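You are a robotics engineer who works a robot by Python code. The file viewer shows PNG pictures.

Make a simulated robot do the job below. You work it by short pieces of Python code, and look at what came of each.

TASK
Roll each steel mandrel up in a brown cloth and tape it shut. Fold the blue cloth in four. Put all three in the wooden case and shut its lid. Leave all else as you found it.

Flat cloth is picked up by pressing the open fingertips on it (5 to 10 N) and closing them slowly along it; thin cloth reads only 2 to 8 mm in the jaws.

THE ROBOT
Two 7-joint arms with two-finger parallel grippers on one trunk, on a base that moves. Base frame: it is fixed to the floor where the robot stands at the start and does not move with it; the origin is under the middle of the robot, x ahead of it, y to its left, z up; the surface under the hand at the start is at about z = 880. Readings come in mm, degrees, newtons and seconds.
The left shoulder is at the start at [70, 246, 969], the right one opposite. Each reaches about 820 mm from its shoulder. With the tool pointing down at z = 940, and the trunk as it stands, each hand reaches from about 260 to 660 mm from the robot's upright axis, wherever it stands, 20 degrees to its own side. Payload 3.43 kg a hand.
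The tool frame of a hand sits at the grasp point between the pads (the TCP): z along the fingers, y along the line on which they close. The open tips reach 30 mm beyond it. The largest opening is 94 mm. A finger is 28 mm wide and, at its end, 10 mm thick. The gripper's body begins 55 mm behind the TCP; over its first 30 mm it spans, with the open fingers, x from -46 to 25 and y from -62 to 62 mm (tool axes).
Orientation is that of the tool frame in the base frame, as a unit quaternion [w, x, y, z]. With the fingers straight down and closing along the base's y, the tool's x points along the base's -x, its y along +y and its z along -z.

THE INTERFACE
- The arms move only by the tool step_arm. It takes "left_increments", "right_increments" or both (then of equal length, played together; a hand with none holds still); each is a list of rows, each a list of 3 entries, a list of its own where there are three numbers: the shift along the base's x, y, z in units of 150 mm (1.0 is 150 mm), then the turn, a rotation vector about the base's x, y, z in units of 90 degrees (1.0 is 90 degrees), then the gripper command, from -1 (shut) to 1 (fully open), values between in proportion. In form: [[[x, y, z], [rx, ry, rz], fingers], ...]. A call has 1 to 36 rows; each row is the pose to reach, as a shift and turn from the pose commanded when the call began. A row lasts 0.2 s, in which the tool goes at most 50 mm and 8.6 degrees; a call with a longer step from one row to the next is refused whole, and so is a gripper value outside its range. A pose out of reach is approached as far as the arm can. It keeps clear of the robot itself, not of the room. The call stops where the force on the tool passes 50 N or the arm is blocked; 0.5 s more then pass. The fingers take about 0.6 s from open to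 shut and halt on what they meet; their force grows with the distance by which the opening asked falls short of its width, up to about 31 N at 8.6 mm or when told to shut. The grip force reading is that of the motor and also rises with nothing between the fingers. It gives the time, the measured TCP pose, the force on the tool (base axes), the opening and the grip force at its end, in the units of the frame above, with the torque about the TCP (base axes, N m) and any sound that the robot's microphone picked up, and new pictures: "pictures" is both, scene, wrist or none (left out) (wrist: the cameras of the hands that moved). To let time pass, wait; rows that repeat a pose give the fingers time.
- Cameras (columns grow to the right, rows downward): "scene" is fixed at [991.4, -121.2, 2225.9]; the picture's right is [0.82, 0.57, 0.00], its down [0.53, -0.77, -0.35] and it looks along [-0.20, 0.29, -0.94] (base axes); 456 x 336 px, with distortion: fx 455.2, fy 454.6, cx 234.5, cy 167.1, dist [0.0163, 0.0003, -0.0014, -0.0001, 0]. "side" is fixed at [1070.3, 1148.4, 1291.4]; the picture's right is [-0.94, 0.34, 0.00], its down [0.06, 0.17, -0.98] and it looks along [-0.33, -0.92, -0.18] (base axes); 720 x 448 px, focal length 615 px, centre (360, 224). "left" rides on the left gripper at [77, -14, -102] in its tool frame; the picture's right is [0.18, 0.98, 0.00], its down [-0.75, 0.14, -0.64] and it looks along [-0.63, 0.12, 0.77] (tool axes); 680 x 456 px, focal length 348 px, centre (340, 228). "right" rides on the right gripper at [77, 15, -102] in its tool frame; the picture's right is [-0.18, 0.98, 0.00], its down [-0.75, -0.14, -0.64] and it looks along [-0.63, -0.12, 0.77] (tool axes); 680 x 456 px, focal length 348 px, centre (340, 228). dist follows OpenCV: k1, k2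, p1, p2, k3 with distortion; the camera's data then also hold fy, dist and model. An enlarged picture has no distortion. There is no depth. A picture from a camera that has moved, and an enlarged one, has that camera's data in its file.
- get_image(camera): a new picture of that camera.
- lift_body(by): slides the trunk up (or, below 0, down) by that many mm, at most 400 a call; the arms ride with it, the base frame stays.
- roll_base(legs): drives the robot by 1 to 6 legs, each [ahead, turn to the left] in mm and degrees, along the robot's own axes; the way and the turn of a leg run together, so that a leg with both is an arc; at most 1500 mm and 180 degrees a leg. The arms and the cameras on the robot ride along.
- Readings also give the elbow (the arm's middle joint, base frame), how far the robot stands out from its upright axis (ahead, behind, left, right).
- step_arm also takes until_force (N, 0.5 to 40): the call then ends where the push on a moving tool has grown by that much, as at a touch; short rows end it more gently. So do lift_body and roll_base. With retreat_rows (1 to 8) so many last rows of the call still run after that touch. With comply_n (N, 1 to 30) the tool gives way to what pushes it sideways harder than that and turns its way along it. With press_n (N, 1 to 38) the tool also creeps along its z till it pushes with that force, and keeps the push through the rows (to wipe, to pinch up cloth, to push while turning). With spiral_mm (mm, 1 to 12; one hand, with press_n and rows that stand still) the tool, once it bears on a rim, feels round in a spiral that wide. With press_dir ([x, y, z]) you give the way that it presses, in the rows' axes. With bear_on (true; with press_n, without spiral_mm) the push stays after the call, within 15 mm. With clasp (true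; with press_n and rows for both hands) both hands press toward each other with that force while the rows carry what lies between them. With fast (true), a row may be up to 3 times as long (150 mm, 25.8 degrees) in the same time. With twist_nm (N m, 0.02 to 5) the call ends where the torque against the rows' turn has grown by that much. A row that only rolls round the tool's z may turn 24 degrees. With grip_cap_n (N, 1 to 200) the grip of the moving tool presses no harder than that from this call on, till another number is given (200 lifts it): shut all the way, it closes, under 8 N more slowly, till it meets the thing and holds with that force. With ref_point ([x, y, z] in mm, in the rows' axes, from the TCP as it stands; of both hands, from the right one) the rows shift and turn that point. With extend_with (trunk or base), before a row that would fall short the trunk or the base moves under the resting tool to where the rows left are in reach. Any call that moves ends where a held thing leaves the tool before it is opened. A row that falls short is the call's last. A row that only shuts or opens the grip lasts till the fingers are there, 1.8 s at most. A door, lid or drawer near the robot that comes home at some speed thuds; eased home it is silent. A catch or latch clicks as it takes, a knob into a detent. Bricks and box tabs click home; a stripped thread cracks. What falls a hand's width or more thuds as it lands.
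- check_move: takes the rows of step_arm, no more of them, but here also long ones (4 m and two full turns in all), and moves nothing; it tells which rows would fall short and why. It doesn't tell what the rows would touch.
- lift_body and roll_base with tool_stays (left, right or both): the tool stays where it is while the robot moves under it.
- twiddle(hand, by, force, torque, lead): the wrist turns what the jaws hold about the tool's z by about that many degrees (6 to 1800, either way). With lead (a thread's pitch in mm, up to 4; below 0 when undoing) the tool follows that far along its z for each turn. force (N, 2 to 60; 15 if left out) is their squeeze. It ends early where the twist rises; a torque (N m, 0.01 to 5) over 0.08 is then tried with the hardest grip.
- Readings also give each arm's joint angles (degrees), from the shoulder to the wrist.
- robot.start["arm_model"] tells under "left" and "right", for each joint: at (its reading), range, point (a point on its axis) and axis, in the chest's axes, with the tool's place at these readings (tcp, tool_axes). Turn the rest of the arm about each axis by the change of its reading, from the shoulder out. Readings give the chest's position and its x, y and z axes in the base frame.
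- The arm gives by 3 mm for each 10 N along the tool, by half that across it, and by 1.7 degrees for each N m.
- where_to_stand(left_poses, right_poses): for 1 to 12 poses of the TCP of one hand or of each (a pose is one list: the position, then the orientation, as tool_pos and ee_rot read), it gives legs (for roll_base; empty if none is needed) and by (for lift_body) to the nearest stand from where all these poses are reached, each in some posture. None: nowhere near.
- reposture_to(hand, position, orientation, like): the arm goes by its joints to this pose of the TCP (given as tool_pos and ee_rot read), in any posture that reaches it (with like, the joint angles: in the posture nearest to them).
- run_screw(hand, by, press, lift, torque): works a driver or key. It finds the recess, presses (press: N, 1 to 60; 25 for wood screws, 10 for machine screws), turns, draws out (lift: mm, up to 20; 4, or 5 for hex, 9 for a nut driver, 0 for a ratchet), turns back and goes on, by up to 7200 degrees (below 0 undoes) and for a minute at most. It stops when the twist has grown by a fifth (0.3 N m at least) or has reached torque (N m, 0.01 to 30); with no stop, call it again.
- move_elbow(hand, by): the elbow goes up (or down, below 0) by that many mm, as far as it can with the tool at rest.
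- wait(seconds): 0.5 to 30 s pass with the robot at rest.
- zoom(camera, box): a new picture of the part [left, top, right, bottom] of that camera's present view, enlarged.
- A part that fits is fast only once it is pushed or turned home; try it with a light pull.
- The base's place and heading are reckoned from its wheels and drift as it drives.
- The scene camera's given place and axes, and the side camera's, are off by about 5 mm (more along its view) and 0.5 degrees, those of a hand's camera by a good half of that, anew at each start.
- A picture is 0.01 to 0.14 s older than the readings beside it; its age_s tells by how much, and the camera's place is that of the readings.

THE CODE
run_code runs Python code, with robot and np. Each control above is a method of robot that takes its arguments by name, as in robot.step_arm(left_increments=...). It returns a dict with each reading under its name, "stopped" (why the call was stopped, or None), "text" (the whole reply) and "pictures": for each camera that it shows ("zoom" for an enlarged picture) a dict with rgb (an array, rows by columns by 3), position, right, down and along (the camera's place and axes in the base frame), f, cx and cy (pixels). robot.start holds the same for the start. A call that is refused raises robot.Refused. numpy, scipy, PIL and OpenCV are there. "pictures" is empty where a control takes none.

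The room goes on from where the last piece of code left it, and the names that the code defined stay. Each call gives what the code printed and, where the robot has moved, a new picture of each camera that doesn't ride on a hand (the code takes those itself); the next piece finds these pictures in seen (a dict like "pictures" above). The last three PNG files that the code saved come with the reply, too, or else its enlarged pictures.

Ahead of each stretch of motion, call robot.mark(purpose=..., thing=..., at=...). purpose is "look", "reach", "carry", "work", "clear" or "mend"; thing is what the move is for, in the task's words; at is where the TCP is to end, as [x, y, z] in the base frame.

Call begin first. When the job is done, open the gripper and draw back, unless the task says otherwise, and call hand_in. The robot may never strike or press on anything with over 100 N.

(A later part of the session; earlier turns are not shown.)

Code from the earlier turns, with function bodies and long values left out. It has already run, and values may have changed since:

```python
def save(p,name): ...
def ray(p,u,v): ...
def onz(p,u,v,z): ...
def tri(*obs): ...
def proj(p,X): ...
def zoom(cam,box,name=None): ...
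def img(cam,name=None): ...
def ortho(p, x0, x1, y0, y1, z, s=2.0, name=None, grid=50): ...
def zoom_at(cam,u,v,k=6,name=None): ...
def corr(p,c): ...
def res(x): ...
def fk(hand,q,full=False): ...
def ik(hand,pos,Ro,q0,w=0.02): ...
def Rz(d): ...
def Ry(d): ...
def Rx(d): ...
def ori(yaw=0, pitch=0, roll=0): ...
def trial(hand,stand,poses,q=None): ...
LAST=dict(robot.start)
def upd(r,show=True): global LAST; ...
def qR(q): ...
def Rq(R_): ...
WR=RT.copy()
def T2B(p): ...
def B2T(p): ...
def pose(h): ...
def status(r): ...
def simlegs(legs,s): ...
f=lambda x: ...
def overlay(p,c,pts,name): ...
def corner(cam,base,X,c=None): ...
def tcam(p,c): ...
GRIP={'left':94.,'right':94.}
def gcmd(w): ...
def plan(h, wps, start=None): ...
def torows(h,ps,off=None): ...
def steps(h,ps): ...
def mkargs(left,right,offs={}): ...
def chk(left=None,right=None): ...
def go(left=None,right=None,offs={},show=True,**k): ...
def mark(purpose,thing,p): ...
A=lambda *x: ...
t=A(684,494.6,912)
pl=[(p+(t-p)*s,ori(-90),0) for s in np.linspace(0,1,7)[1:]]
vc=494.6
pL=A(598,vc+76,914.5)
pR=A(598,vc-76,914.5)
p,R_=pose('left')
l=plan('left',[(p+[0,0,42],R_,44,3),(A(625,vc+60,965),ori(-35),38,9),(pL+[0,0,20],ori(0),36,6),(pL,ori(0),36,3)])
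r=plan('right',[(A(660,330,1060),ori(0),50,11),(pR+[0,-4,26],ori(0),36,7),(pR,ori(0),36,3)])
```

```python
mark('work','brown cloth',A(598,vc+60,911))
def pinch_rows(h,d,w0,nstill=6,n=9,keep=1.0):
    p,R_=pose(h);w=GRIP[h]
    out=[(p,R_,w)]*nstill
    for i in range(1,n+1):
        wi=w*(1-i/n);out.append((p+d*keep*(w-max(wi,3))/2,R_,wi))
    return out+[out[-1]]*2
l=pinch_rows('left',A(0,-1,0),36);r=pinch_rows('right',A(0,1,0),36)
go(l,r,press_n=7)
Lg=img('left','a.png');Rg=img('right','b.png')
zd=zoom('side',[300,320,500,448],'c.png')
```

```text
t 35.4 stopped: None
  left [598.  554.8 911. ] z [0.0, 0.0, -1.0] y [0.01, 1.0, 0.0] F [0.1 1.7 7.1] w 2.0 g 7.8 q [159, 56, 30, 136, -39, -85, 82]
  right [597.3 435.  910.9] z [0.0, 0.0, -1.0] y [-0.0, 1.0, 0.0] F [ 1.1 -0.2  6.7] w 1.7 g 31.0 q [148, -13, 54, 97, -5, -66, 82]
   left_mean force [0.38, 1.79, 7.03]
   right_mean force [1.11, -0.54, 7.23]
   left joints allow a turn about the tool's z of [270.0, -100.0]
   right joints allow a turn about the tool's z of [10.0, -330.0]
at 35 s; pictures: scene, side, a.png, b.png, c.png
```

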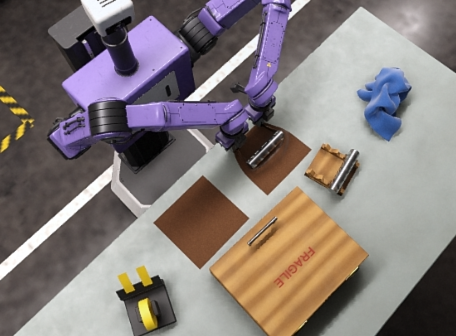

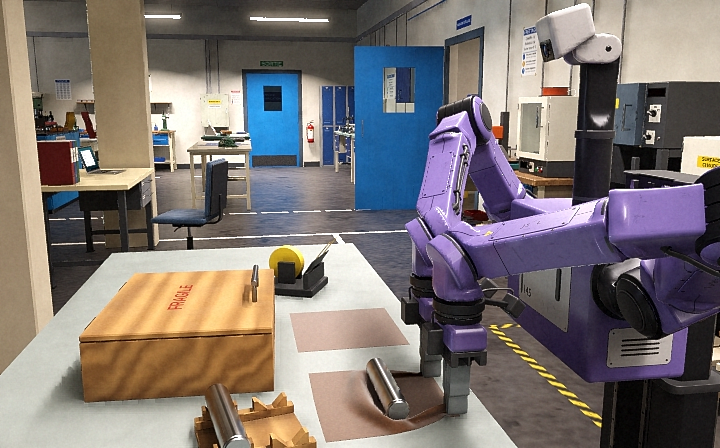

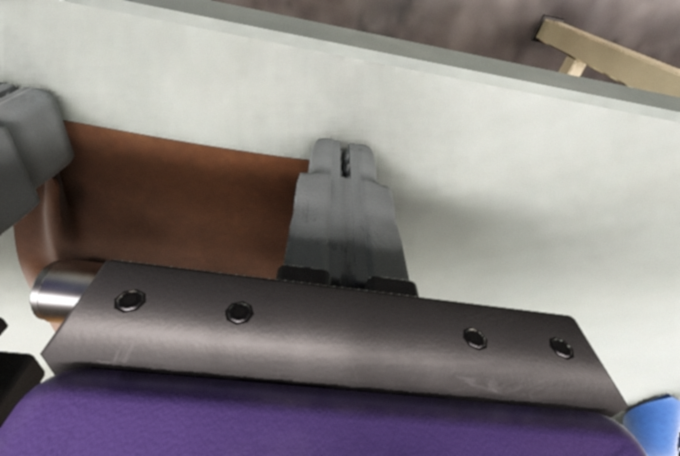

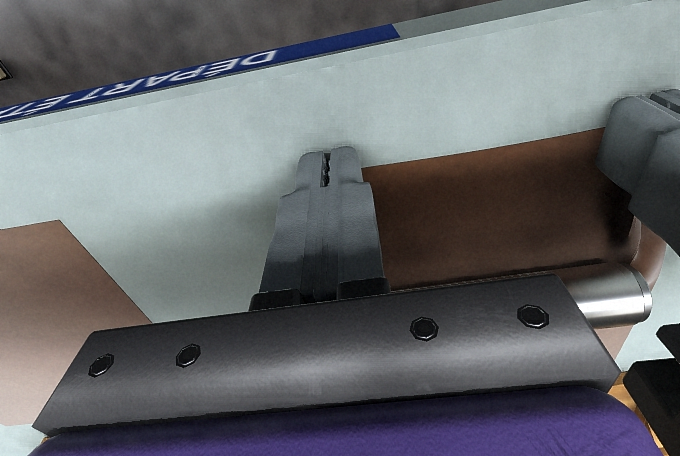

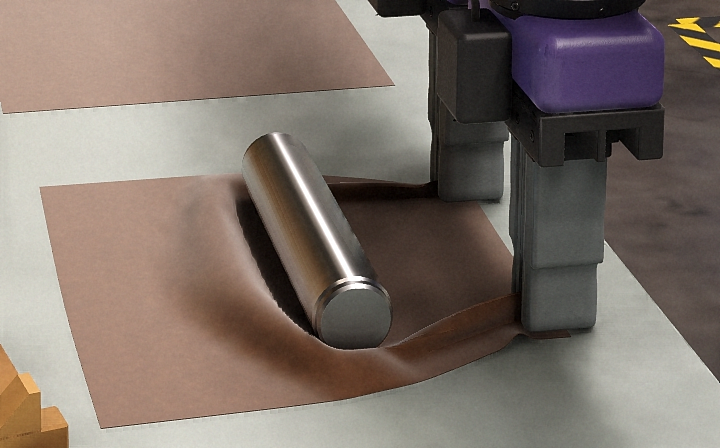

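```python
def tool_from_pt(G,R_,local): return np.array(G)-R_@np.array(local,float)
FRONT=[-12,0,30]
def invol(C,L,th,r=16.7):
    t=np.radians(th);l=L-r*t
    return A(C[0]-r*np.sin(t)-l*np.cos(t),0,C[1]-r*np.cos(t)+l*np.sin(t))
def flap_rows(v,C,L,ths,pitches):
    out=[]
    for th,pi in zip(ths,pitches):
        R_=ori(0,pi);G=invol(C,L,th);G[1]=v
        out.append((tool_from_pt(G,R_,FRONT),R_,0))
    return out
C=(683,897.7)
ths=[4,12,23,35,48,61,74,87,99,108,113];pit=[-t*25/180 for t in ths]
l=flap_rows(554.8,C,72,ths,pit);r=flap_rows(435,C,72,ths,pit)
chk(l,r)
mark('work','brown cloth',l[-1][0])
off=A(0,0,-2.1)
go(l,r,offs={'left':off,'right':off})
Lg=img('left','a.png');Rg=img('right','b.png')
zd=zoom('side',[300,320,500,448],'c.png')
```

```text
left 11 rows, max step (np.float64(14.4), 1.8)
right 11 rows, max step (np.float64(14.4), 1.8)
every row is in reach
t 38.1 stopped: None
  left [679.4 554.9 971. ] z [-0.27, -0.01, -0.96] y [-0.0, 1.0, -0.01] F [-0.8  0.8 -1.1] w 2.0 g 7.6 q [145, 42, 40, 104, -9, -107, 75]
  right [679.6 435.8 971.2] z [-0.27, -0.01, -0.96] y [0.0, 1.0, -0.01] F [-0.1  1.4  0.5] w 1.7 g 31.2 q [132, -15, 51, 62, 16, -105, 84]
   left joints allow a turn about the tool's z of [300.0, -150.0]
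   right joints allow a turn about the tool's z of [10.0, -320.0]
at 38 s; pictures: scene, side, a.png, b.png, c.png
```

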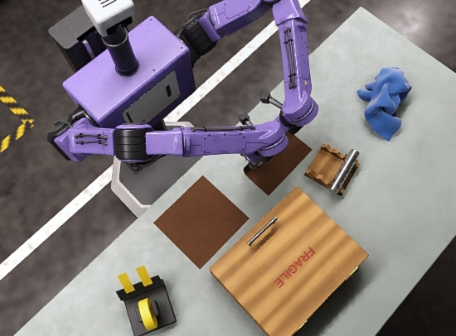

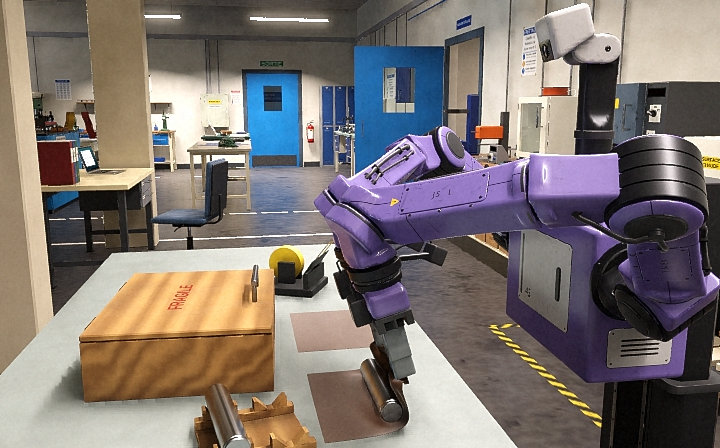

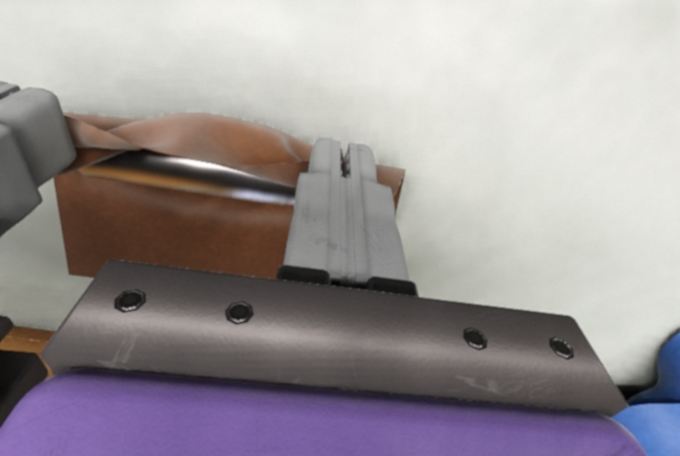

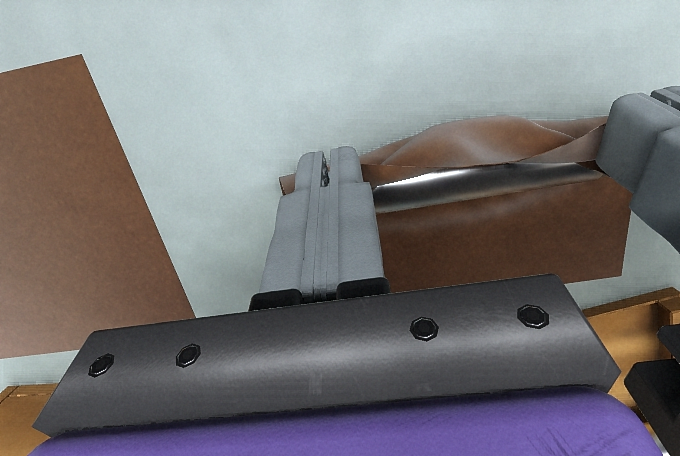

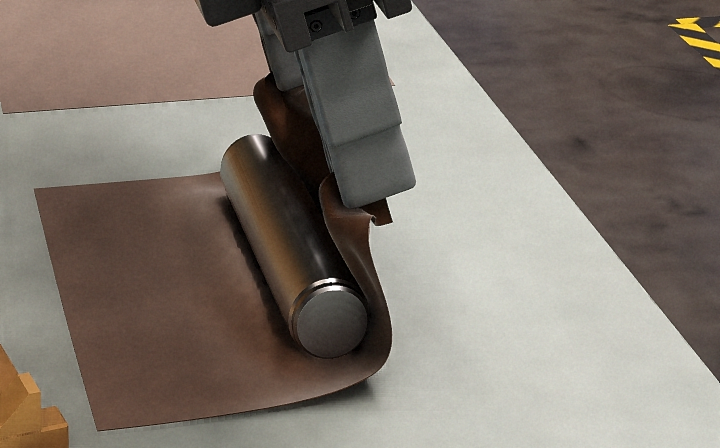

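```python
def onv(p,u,v,vv):
    o,d=ray(p,u,v);return o+d*(vv-o[1])/d[1]
print(onv(tcam(zd,'side'),332,323,569),onz(tcam(zd,'side'),332,323,897.7))
C=(692,897.7)
Gs=[(690,938),(697,934),(703,929),(708,923.5),(711,919.5),(712,918)];pit=[-17,-19,-21,-23,-24.5,-25]
l=[(tool_from_pt(A(g[0],554.8,g[1]),ori(0,q),FRONT),ori(0,q),0) for g,q in zip(Gs,pit)]
r=[(tool_from_pt(A(g[0],435.6,g[1]),ori(0,q),FRONT),ori(0,q),0) for g,q in zip(Gs,pit)]
chk(l,r)
mark('work','brown cloth',l[-1][0])
go(l,r)
Lg=img('left','a.png');Rg=img('right','b.png')
zd=zoom('side',[300,320,500,448],'c.png')
```

```text
[693.4 569.  897.5] [693.5 569.3 897.7]
left 6 rows, max step (np.float64(9.0), 2.0)
right 6 rows, max step (np.float64(9.0), 2.0)
every row is in reach
t 39.8 stopped: None
  left [714.5 554.  950.5] z [-0.43, 0.0, -0.9] y [0.0, 1.0, -0.0] F [-0.8  0.9 -0.4] w 2.0 g 7.4 q [134, 33, 40, 88, 1, -116, 72]
  right [713.9 435.  950.2] z [-0.43, 0.0, -0.9] y [-0.0, 1.0, 0.0] F [-0.6  1.3  0.4] w 1.7 g 31.5 q [116, -22, 49, 37, 28, -127, 90]
   left joints allow a turn about the tool's z of [290.0, -140.0]
   right joints allow a turn about the tool's z of [0.0, -300.0]
at 40 s; pictures: scene, side, a.png, b.png, c.png
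```

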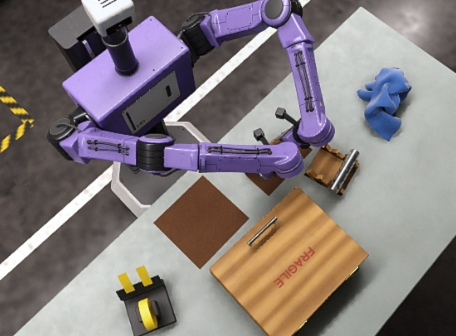

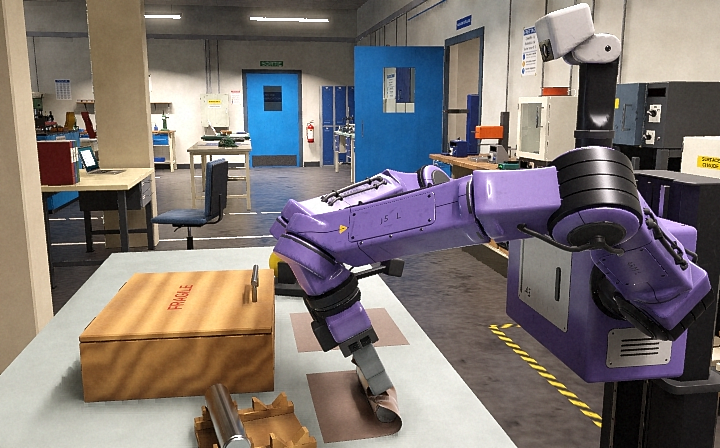

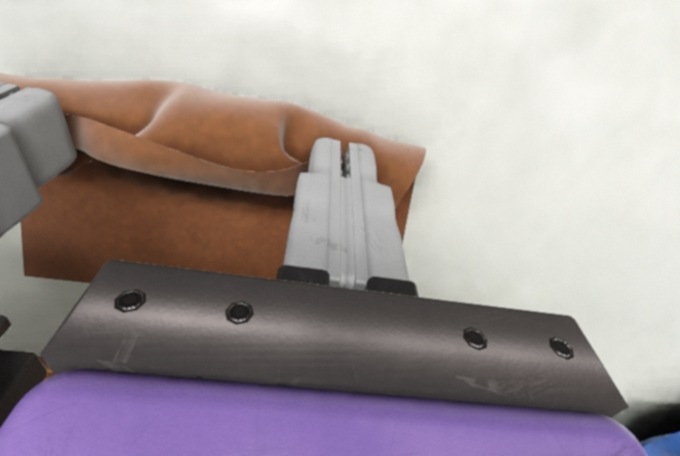

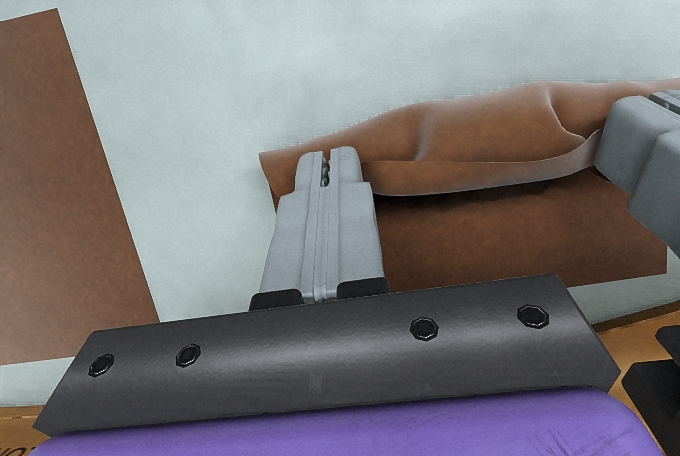

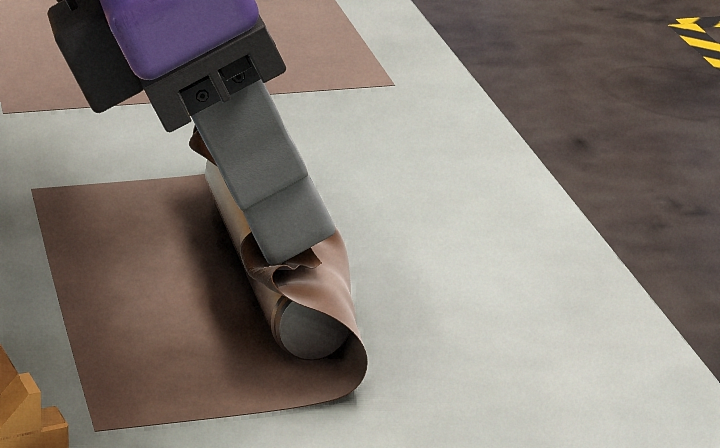

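```python
print(onv(tcam(zd,'side'),313,328,569))
p,R_=pose('right')
r=plan('right',[(p+[3,-6,1],R_,30,3),(p+[6,-8,20],ori(0,-15),60,4)])
mark('clear','brown cloth',r[-1][0])
go(None,r)
Lg=img('left','a.png');Rg=img('right','b.png')
zd=zoom('side',[300,320,500,448],'c.png')
```

```text
[700.8 569.  896.2]
t 41.7 stopped: None
  left [714.5 554.1 950.3] z [-0.43, 0.0, -0.9] y [0.0, 1.0, 0.0] F [-0.8  0.8 -0.5] w 2.0 g 7.5 q [134, 33, 40, 88, 1, -116, 72]
  right [719.8 427.1 969.9] z [-0.26, 0.0, -0.97] y [0.0, 1.0, 0.0] F [-0.5  1.1 -0.2] w 59.7 g 0.0 q [125, -17, 50, 50, 16, -111, 83]
   right joints allow a turn about the tool's z of [20.0, -250.0]
at 42 s; pictures: scene, side, a.png, b.png, c.png
```

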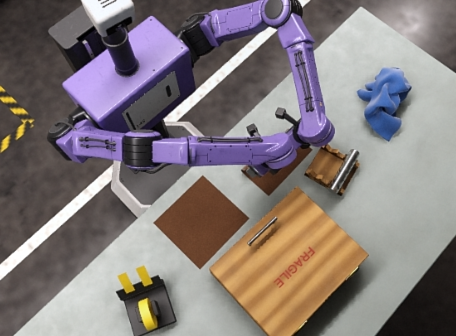

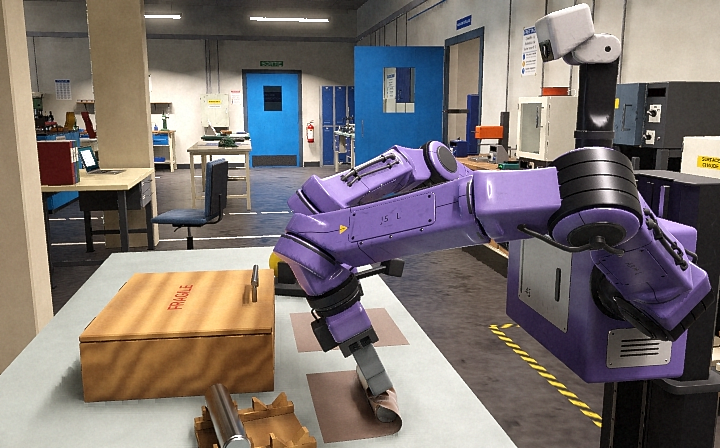

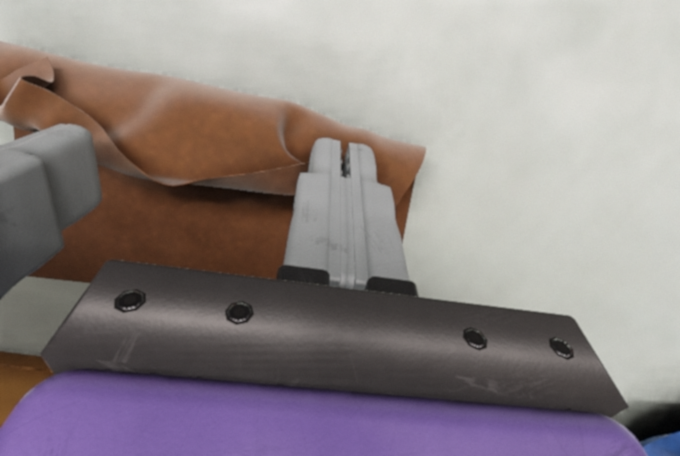

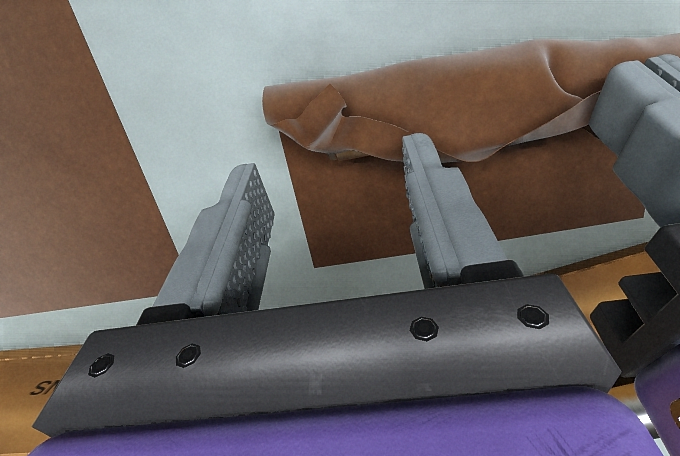

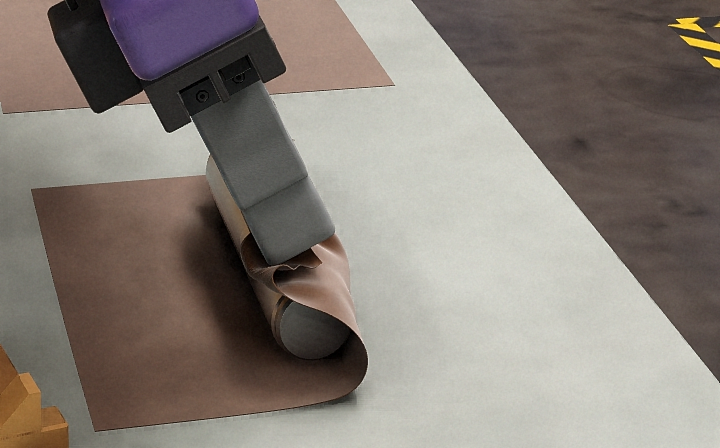

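```python
zr=zoom('right',[240,30,500,205],'a.png')
zl=zoom('left',[0,30,260,205],'b.png')
ortho(tcam(Rg,'right'),650,810,370,620,914,s=3.5,name='c.png',grid=20);
```

```text
at 42 s; pictures: a.png, b.png, c.png
```

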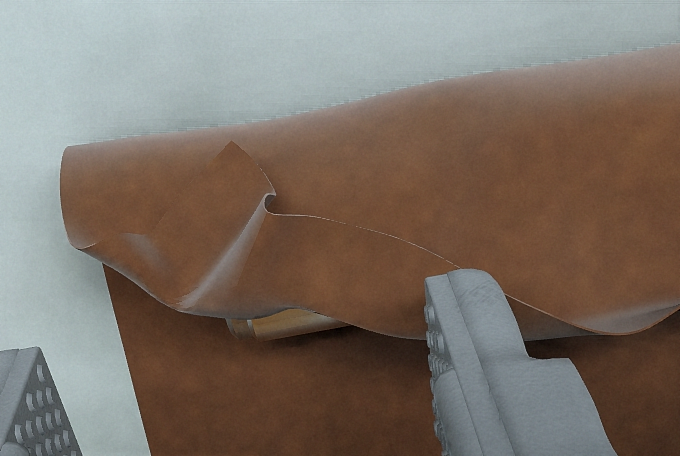

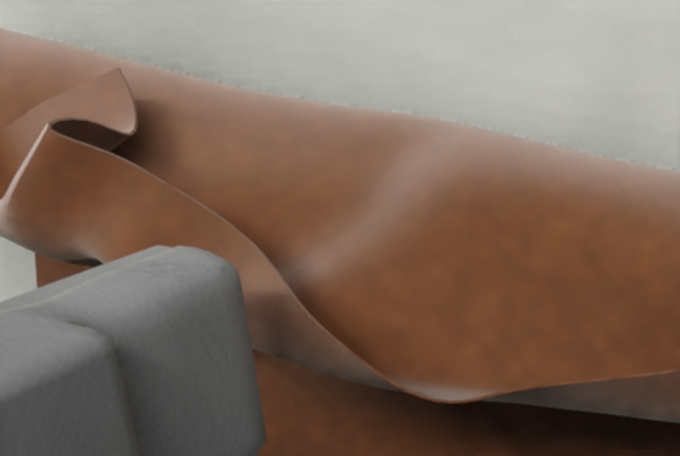

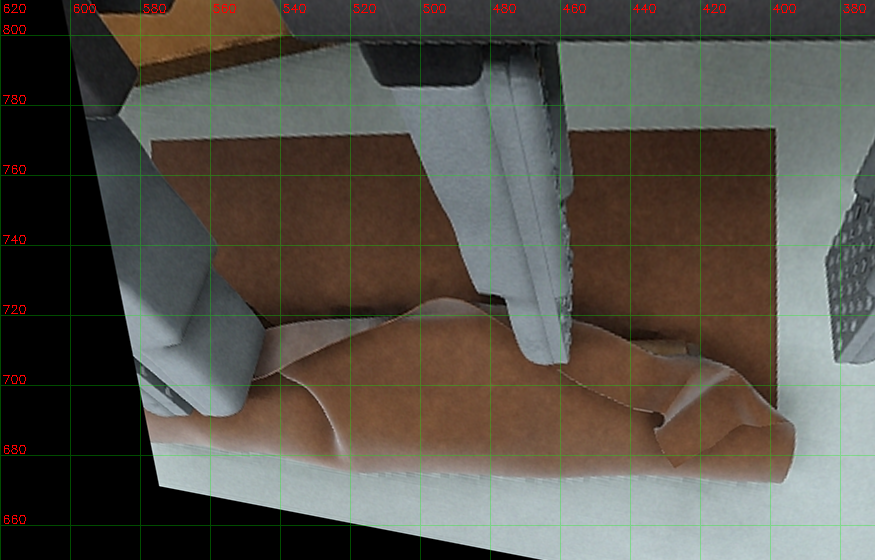

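```python
p,R_=pose('right')
t=A(692,432,947.5)
r=plan('right',[(A(698,431,966),ori(0,-3),84,4),(t,ori(0),84,4)])
chk(None,r)
mark('reach','brown cloth',t)
go(None,r)
p,R_=pose('right')
go(None,[(p,R_,84)]*4,press_n=6,bear_on=True)
Lg=img('left','a.png');Rg=img('right','b.png')
zd=zoom('side',[300,320,500,448],'c.png')
```

```text
right 8 rows, max step (np.float64(7.6), 4.0)
every row is in reach
t 44.2 stopped: None
  left [714.4 554.1 950.3] z [-0.43, 0.0, -0.9] y [0.0, 1.0, 0.0] F [-0.9  0.7 -0.6] w 2.0 g 8.2 q [134, 33, 40, 88, 1, -116, 72]
  right [692.4 431.6 948. ] z [0.0, 0.0, -1.0] y [0.0, 1.0, 0.0] F [0.8 0.5 0.8] w 83.5 g 0.0 q [138, -13, 50, 75, -3, -82, 79]
   right joints allow a turn about the tool's z of [10.0, -310.0]
t 45.3 stopped: None
  left [714.  554.  950.7] z [-0.43, 0.0, -0.9] y [0.0, 1.0, 0.0] F [-0.8  0.6 -0.3] w 2.0 g 7.4 q [134, 33, 40, 88, 1, -116, 72]
  right [691.9 432.  942.9] z [0.0, 0.0, -1.0] y [0.0, 1.0, 0.0] F [ 0.6 -0.5  4.4] w 83.5 g 0.0 q [138, -13, 50, 76, -3, -80, 78]
   left_mean force [-0.65, 0.83, -0.53]
   right_mean force [0.81, 0.12, 1.11]
   right_still pressing with 6
   right joints allow a turn about the tool's z of [10.0, -310.0]
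at 45 s; pictures: scene, side, a.png, b.png, c.png
```

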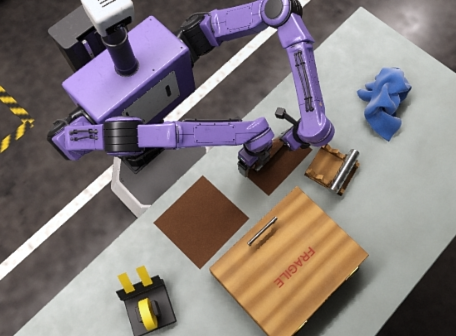

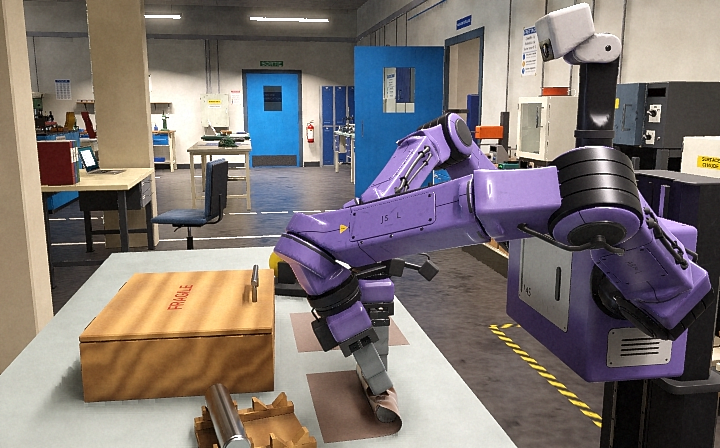

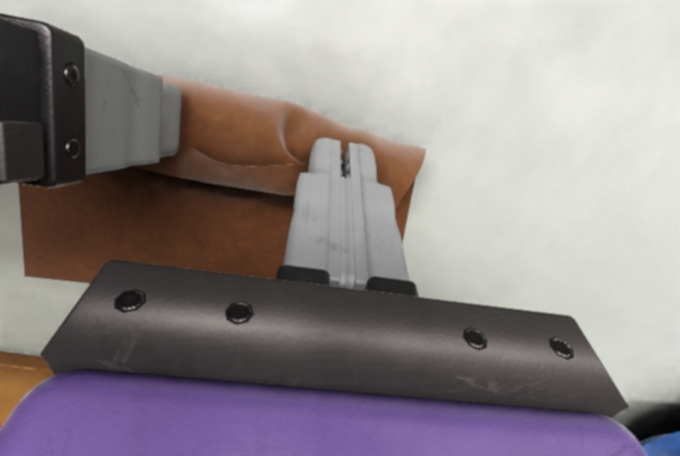

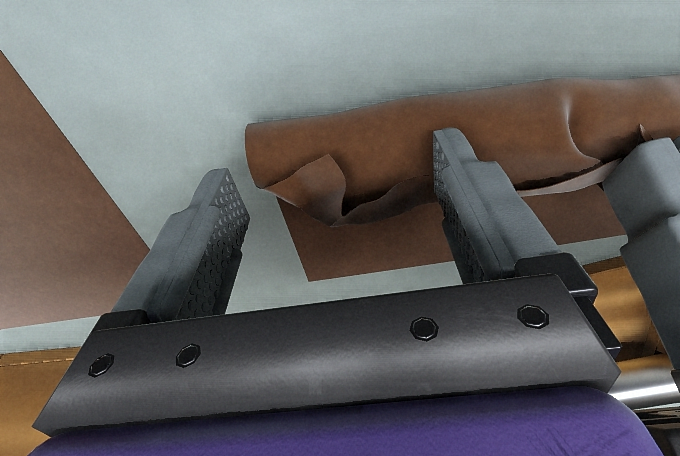

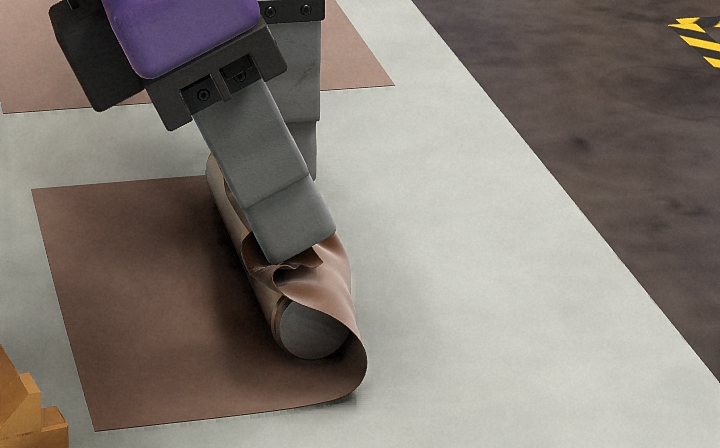

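```python
def fp(u,v,z,pit): return tool_from_pt(A(u,v,z),ori(0,pit),FRONT),ori(0,pit)
l=plan('left',[fp(720,555,917,-25)+(0,2),fp(732,558,912,-24)+(6,3),fp(745,561,908,-22)+(6,3),fp(752,563,914,-18)+(30,3),fp(740,562,945,-8)+(30,4)])
chk(l)
mark('work','brown cloth',l[-1][0])
go(l)
Lg=img('left','a.png');Rg=img('right','b.png')
zd=zoom('side',[300,320,500,448],'c.png')
```

```text
left 15 rows, max step (np.float64(11.8), 3.3)
every row is in reach
t 48.7 stopped: None
  left [732.4 561.9 975.6] z [-0.14, 0.0, -0.99] y [-0.0, 1.0, 0.0] F [-0.5  1.2 -1.3] w 30.4 g 0.0 q [141, 39, 42, 95, -16, -103, 70]
  right [692.  431.7 942.6] z [0.01, 0.01, -1.0] y [0.0, 1.0, 0.01] F [ 0.1 -0.4  6.2] w 83.5 g 0.1 q [138, -13, 50, 76, -3, -80, 78]
   right_still pressing with 6
   left joints allow a turn about the tool's z of [290.0, -160.0]
at 49 s; pictures: scene, side, a.png, b.png, c.png
```

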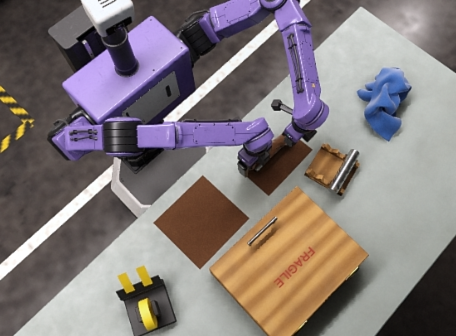

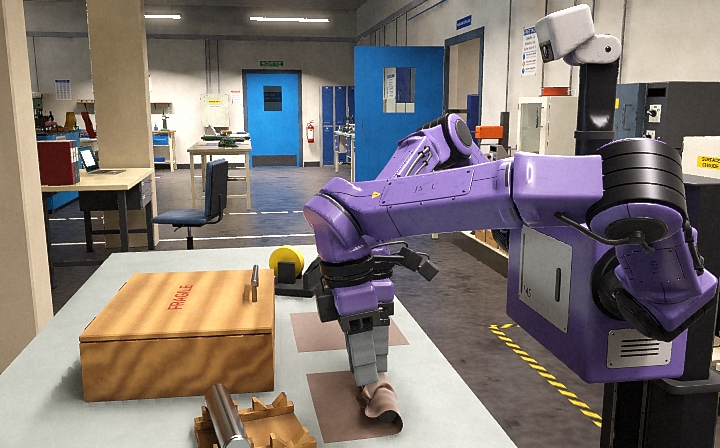

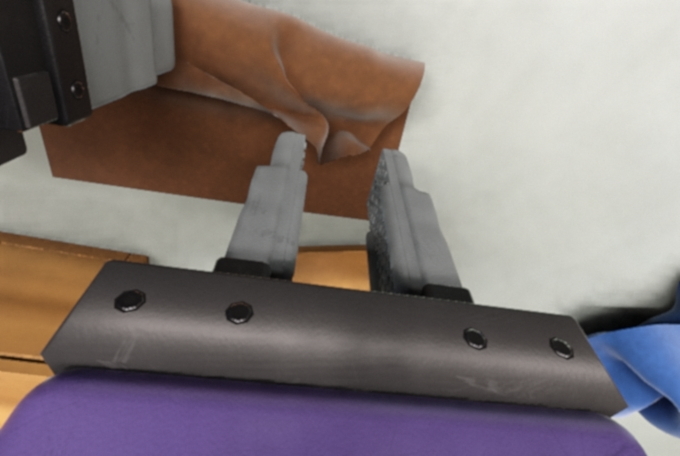

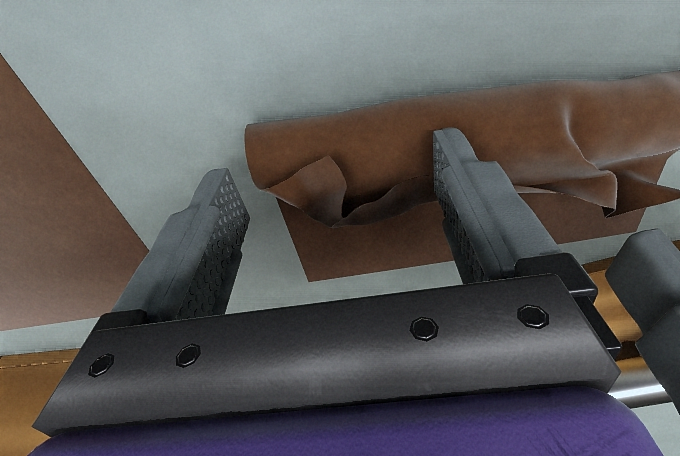

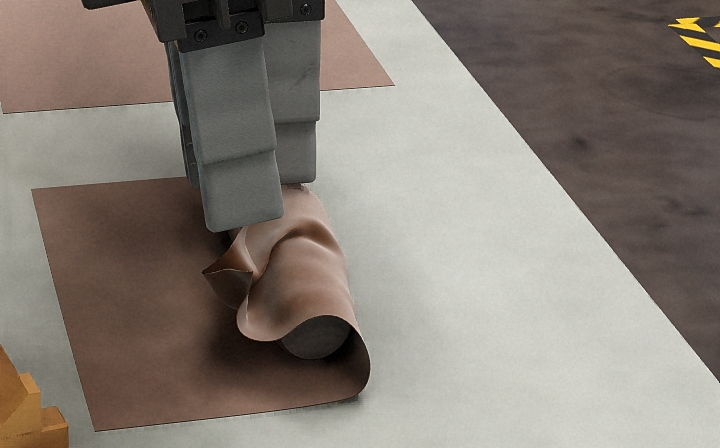

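```python
p,R_=pose('right')
r=plan('right',[(p+[42,0,0],R_,84,11)])
mark('work','steel mandrel in brown cloth',r[-1][0])
go(None,r,press_n=6,bear_on=True)
Lg=img('left','a.png');Rg=img('right','b.png')
zd=zoom('side',[280,320,480,448],'c.png')
```

```text
t 51.3 stopped: None
  left [732.2 561.9 975.7] z [-0.14, 0.0, -0.99] y [-0.0, 1.0, 0.0] F [-0.5  1.1 -1.5] w 30.4 g 0.1 q [141, 39, 42, 95, -16, -104, 70]
  right [734.4 432.  942.4] z [0.0, 0.01, -1.0] y [0.01, 1.0, 0.01] F [1.1 0.4 5.8] w 83.5 g 0.1 q [132, -16, 48, 64, -1, -86, 76]
   right_still pressing with 6
   right joints allow a turn about the tool's z of [0.0, -300.0]
at 52 s; pictures: scene, side, a.png, b.png, c.png
```

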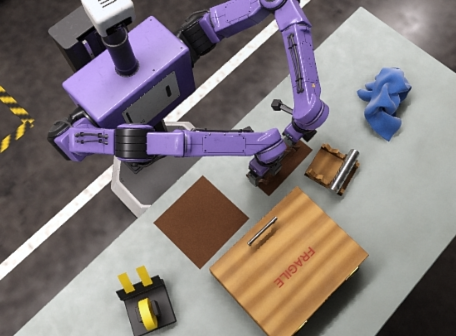

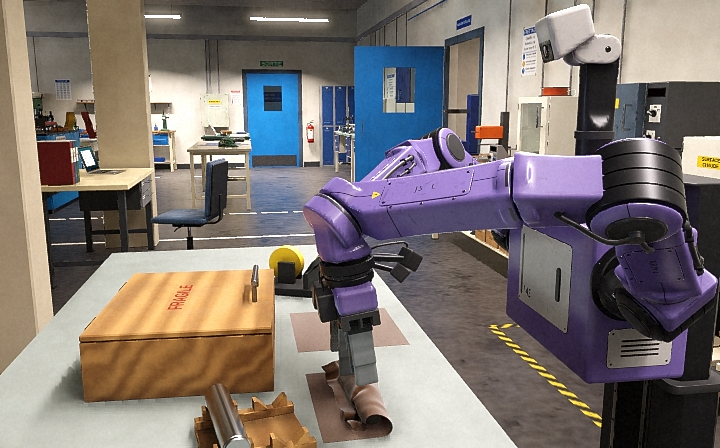

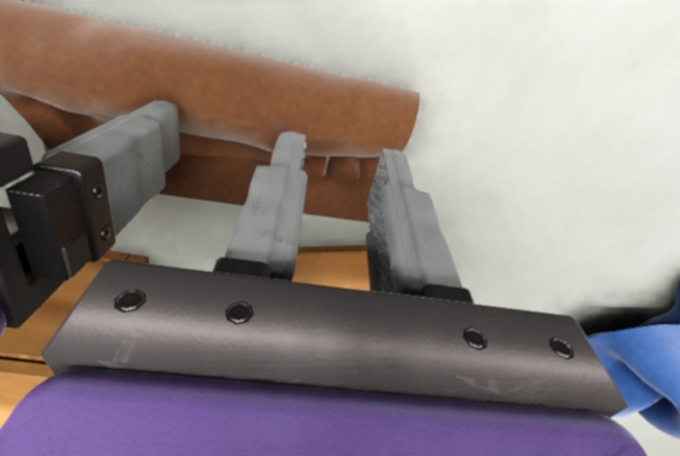

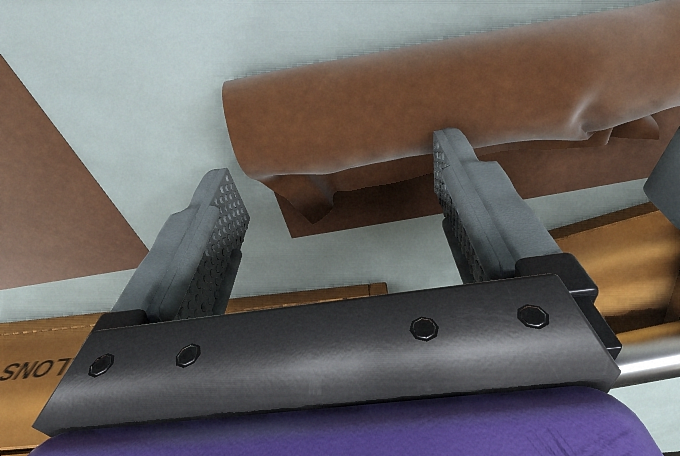

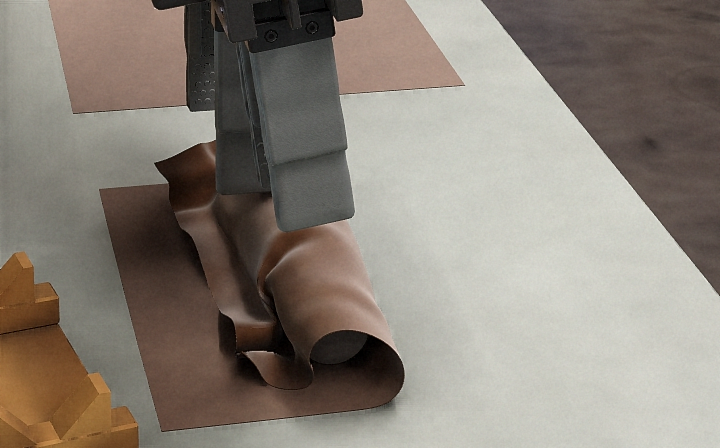

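```python
zd=zoom('side',[305,358,425,440],'a.png')
zr=zoom('right',[220,90,460,250],'b.png')
zs=zoom('scene',[240,125,325,200],'c.png')
q=tcam(zd,'side')
```

```text
at 54 s; pictures: a.png, b.png, c.png
```

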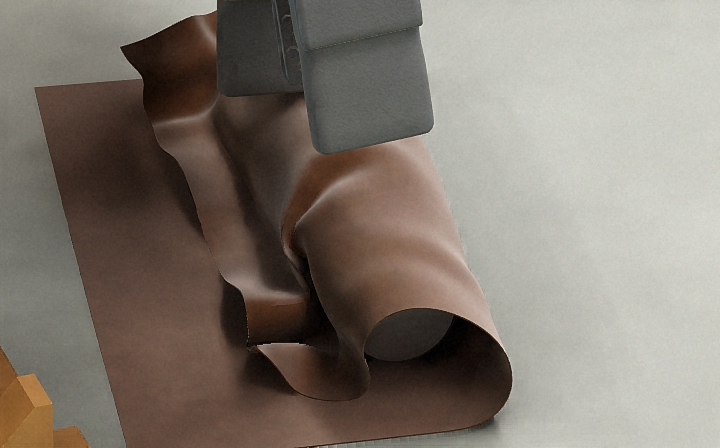

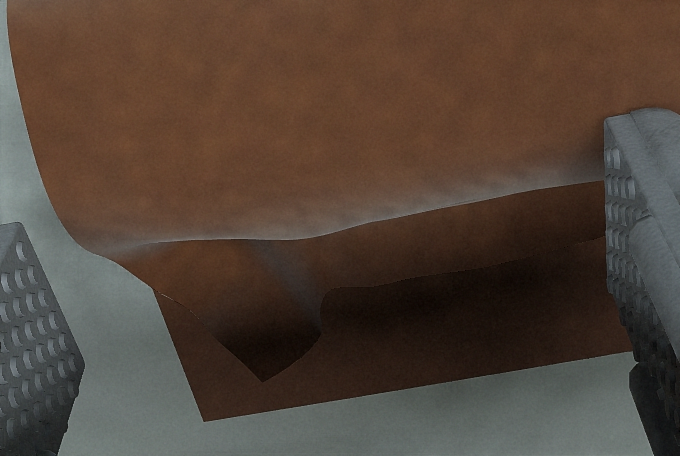

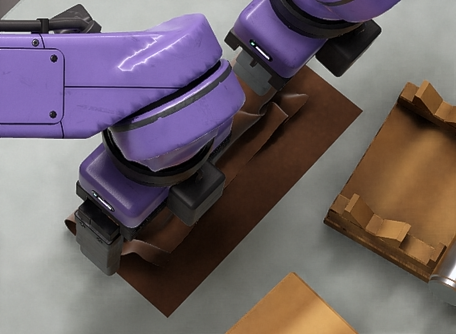

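```python
qs=tcam(zd,'side');qr=tcam(zr,'right');qc=tcam(zs,'scene')
def match(obs,cam,poly):
    poly=np.array(poly,float);best=None
    for a,b in zip(poly,poly[1:]):
        for s in np.linspace(0,1,20):
            X,e=tri(obs,(cam,*(a+(b-a)*s)))
            if best is None or e[0]<best[1][0]: best=(X,e)
    return best
print('R corner',tri((qs,120,47),(qr,263,381)))
edge=[(143,95),(153,122),(170,150),(190,195),(205,240),(222,278),(243,295)]
for uv in[(335,288),(450,272),(600,238)]: print(match((qr,*uv),qs,edge))
print('L corner',tri((qs,258,347),(qc,305,95)))
print('left profile',[onv(qs,*uv,599).round(0) for uv in[(410,308),(363,350),(368,380),(335,400),(290,385),(511,375),(490,422)]])
print('mandrel bottom',onv(qs,400,361,569), 'far corner',onz(qs,35,87,881),onz(qc,363,110,881),onz(qc,167,316,881))
```

```text
R corner (array([769.1, 410.4, 900.4]), [0.1, 0.1])
(array([762. , 425.7, 884.3]), [0.0, 0.0])
(array([760.9, 448. , 887.3]), [0.1, 0.1])
(array([759. , 476.1, 887. ]), [0.0, 0.0])
L corner (array([755.1, 575.8, 894.3]), [1.1, 1.1])
left profile [array([724., 599., 913.]), array([735., 599., 904.]), array([734., 599., 896.]), array([742., 599., 892.]), array([752., 599., 896.]), array([700., 599., 894.]), array([705., 599., 882.])]
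mandrel bottom [720.1 569.  883.2] far corner [791.7 389.8 881. ] [789.2 601.1 881. ] [791.  390.9 881. ]
at 54 s; pictures: none, as the robot has not moved
```

```python
t=A(766,560,914)
l=plan('left',[(A(758,561,950),ori(0,-2),84,4),(t,ori(0),84,5)])
chk(l)
mark('work','brown cloth',t)
go(l)
p,R_=pose('left')
go([(p,R_,84)]*4,press_n=4,bear_on=True)
Lg=img('left','a.png');Rg=img('right','b.png')
zd=zoom('side',[280,320,480,448],'c.png')
```

```text
left 9 rows, max step (np.float64(12.1), 2.0)
every row is in reach
t 56.6 stopped: None
  left [766.  560.9 914.5] z [-0.0, -0.0, -1.0] y [0.0, 1.0, -0.0] F [-0.1  0.3  0. ] w 83.8 g 0.0 q [133, 41, 44, 97, -34, -88, 66]
  right [734.6 431.8 942.3] z [0.0, 0.01, -1.0] y [0.01, 1.0, 0.01] F [1.1 0.3 5.8] w 83.5 g 0.5 q [132, -16, 48, 64, -1, -86, 76]
   right_still pressing with 6
   left joints allow a turn about the tool's z of [290.0, -160.0]
t 57.6 stopped: None
  left [765.8 560.2 911.2] z [0.0, -0.0, -1.0] y [0.0, 1.0, -0.0] F [1.6 1.4 5.7] w 83.8 g 0.2 q [133, 41, 44, 97, -34, -88, 66]
  right [734.2 431.6 942.4] z [0.0, 0.01, -1.0] y [0.01, 1.0, 0.01] F [1.2 0.6 4.9] w 83.8 g 0.6 q [132, -16, 48, 64, -1, -86, 76]
   left_mean force [0.41, 0.85, 1.12]
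   left_still pressing with 4
   right_mean force [1.11, 0.39, 5.35]
   right_still pressing with 6
   left joints allow a turn about the tool's z of [290.0, -160.0]
at 58 s; pictures: scene, side, a.png, b.png, c.png
```

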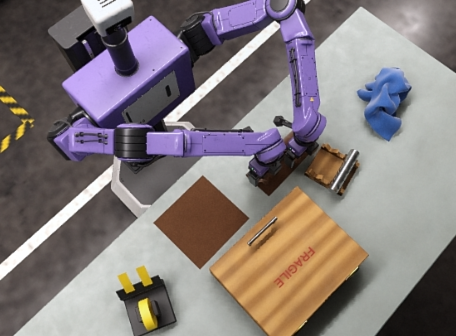

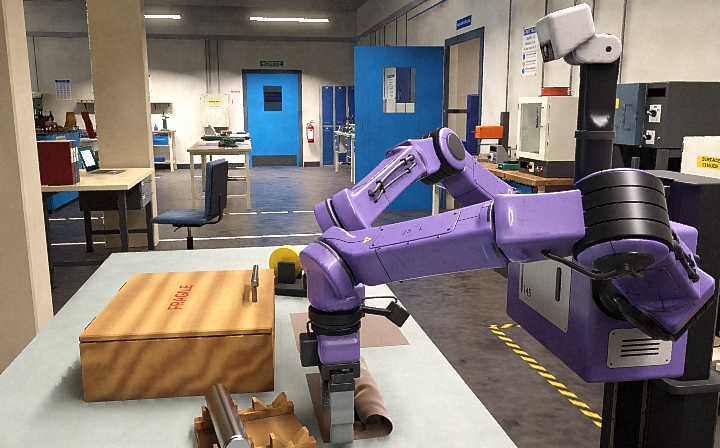

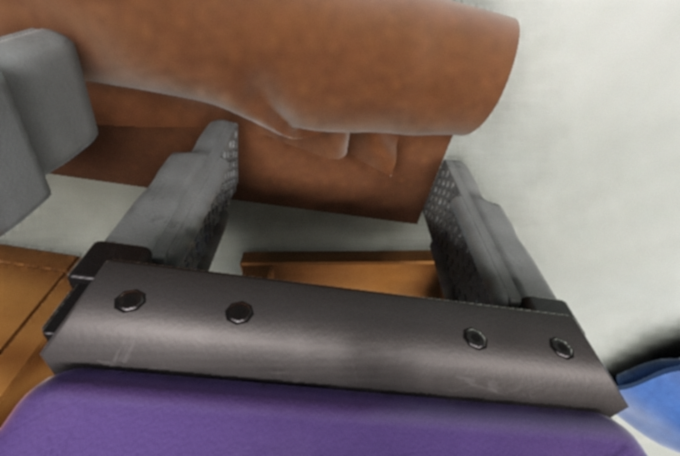

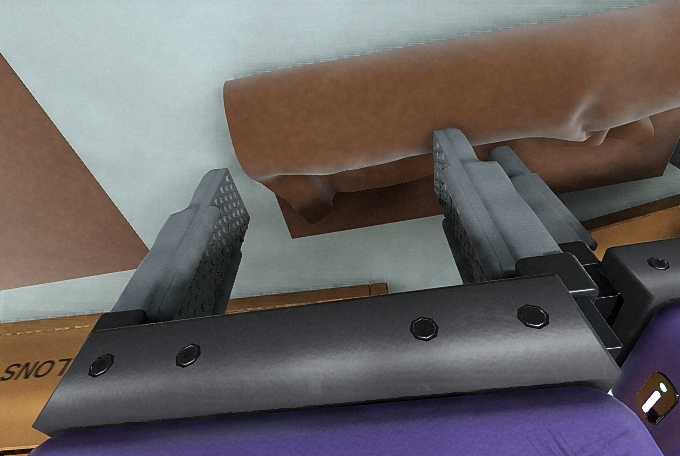

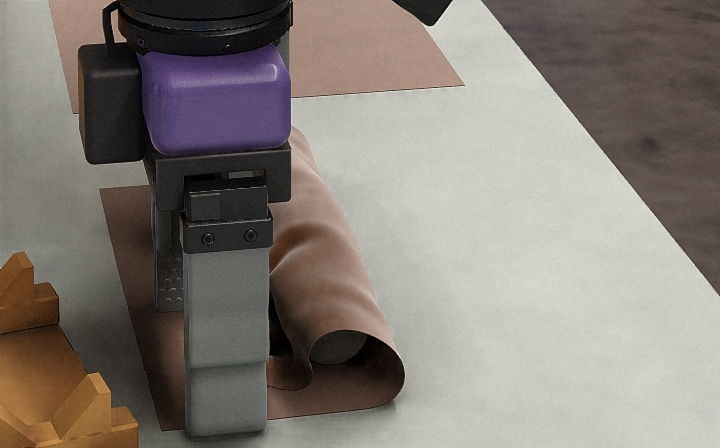

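```python
def cmdoff(h):
    F=WR.T@np.array(LAST[h+'_ft_force']);return A(0,0,-0.3*F[2])
p,R_=pose('right');R_=ori(0)
r=plan('right',[(A(733,432,949),R_,84,2),(A(714,432,950),R_,84,2),(A(712,432,941),R_,84,3),(A(713,432,940.7),R_,84,1),(A(740,432,940.9),R_,84,7)])
mark('work','steel mandrel in brown cloth',r[-1][0])
go(None,r,offs={'right':cmdoff('right')})
Lg=img('left','a.png');Rg=img('right','b.png')
zd=zoom('side',[280,320,480,448],'c.png')
```

```text
t 61.0 stopped: None
  left [765.6 560.  911.2] z [-0.0, -0.0, -1.0] y [0.0, 1.0, -0.0] F [0.3 0.6 4.3] w 83.8 g 0.1 q [133, 41, 44, 97, -34, -87, 66]
  right [739.3 431.9 942.8] z [-0.0, 0.0, -1.0] y [-0.0, 1.0, 0.0] F [0.5 1.5 7.4] w 83.8 g 0.5 q [131, -17, 47, 61, 0, -88, 75]
   left_still pressing with 4
   right joints allow a turn about the tool's z of [0.0, -250.0]
at 61 s; pictures: scene, side, a.png, b.png, c.png
```

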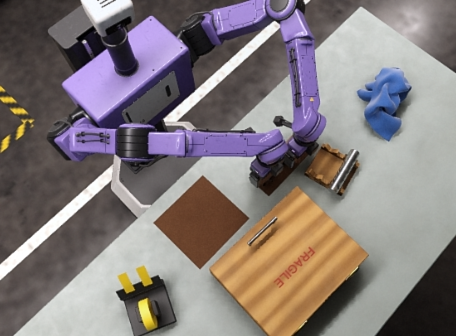

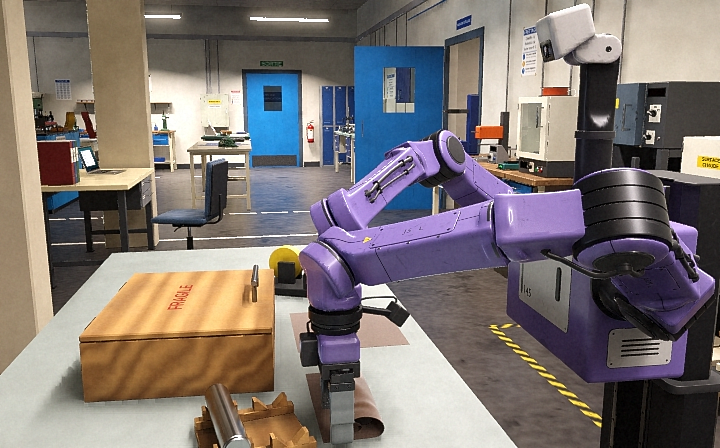

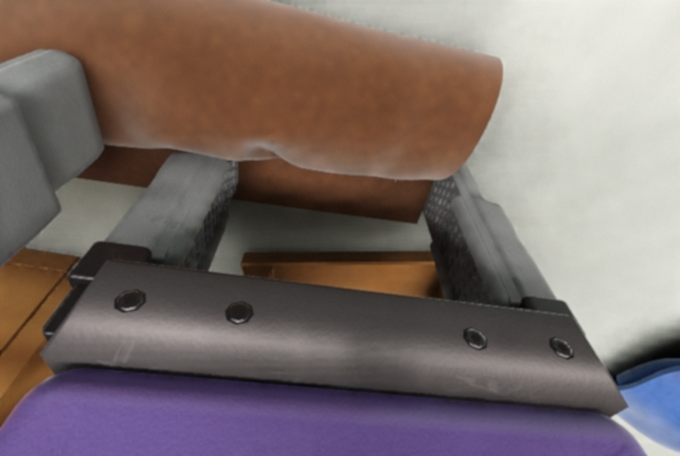

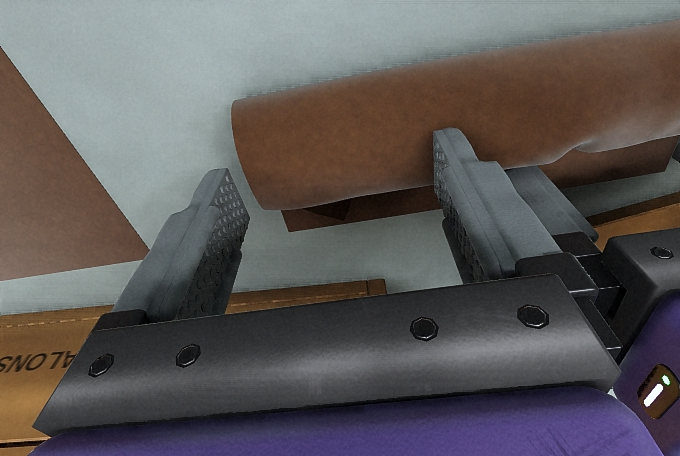

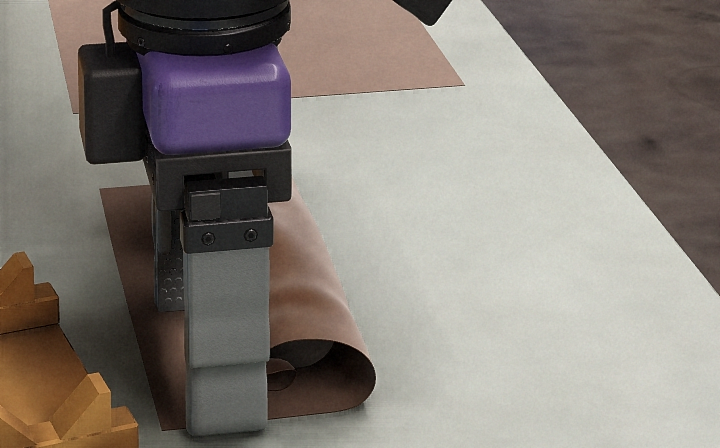

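```python
R_=ori(0)
l=plan('left',[(A(768,560,915),R_,84,1),(A(779,561,924),R_,84,2),(A(780,564,962),R_,84,4)])
r=plan('right',[(A(741,432,940.8),R_,84,1),(A(756,432,941.3),R_,84,5)])
mark('work','steel mandrel in brown cloth',r[-1][0])
go(l,r,offs={'right':cmdoff('right'),'left':cmdoff('left')})
Lg=img('left','a.png');Rg=img('right','b.png')
zd=zoom('side',[280,320,480,448],'c.png')
```

```text
t 62.7 stopped: None
  left [780.4 564.6 961.3] z [0.01, 0.0, -1.0] y [0.0, 1.0, 0.0] F [-0.1  0.1 -0.5] w 83.8 g 0.0 q [136, 38, 44, 91, -27, -94, 65]
  right [756.7 432.4 943. ] z [0.0, -0.0, -1.0] y [-0.0, 1.0, -0.0] F [1.  0.9 8.6] w 83.8 g 0.5 q [126, -17, 49, 55, -4, -92, 77]
   left joints allow a turn about the tool's z of [290.0, -160.0]
   right joints allow a turn about the tool's z of [10.0, -300.0]
at 63 s; pictures: scene, side, a.png, b.png, c.png
```

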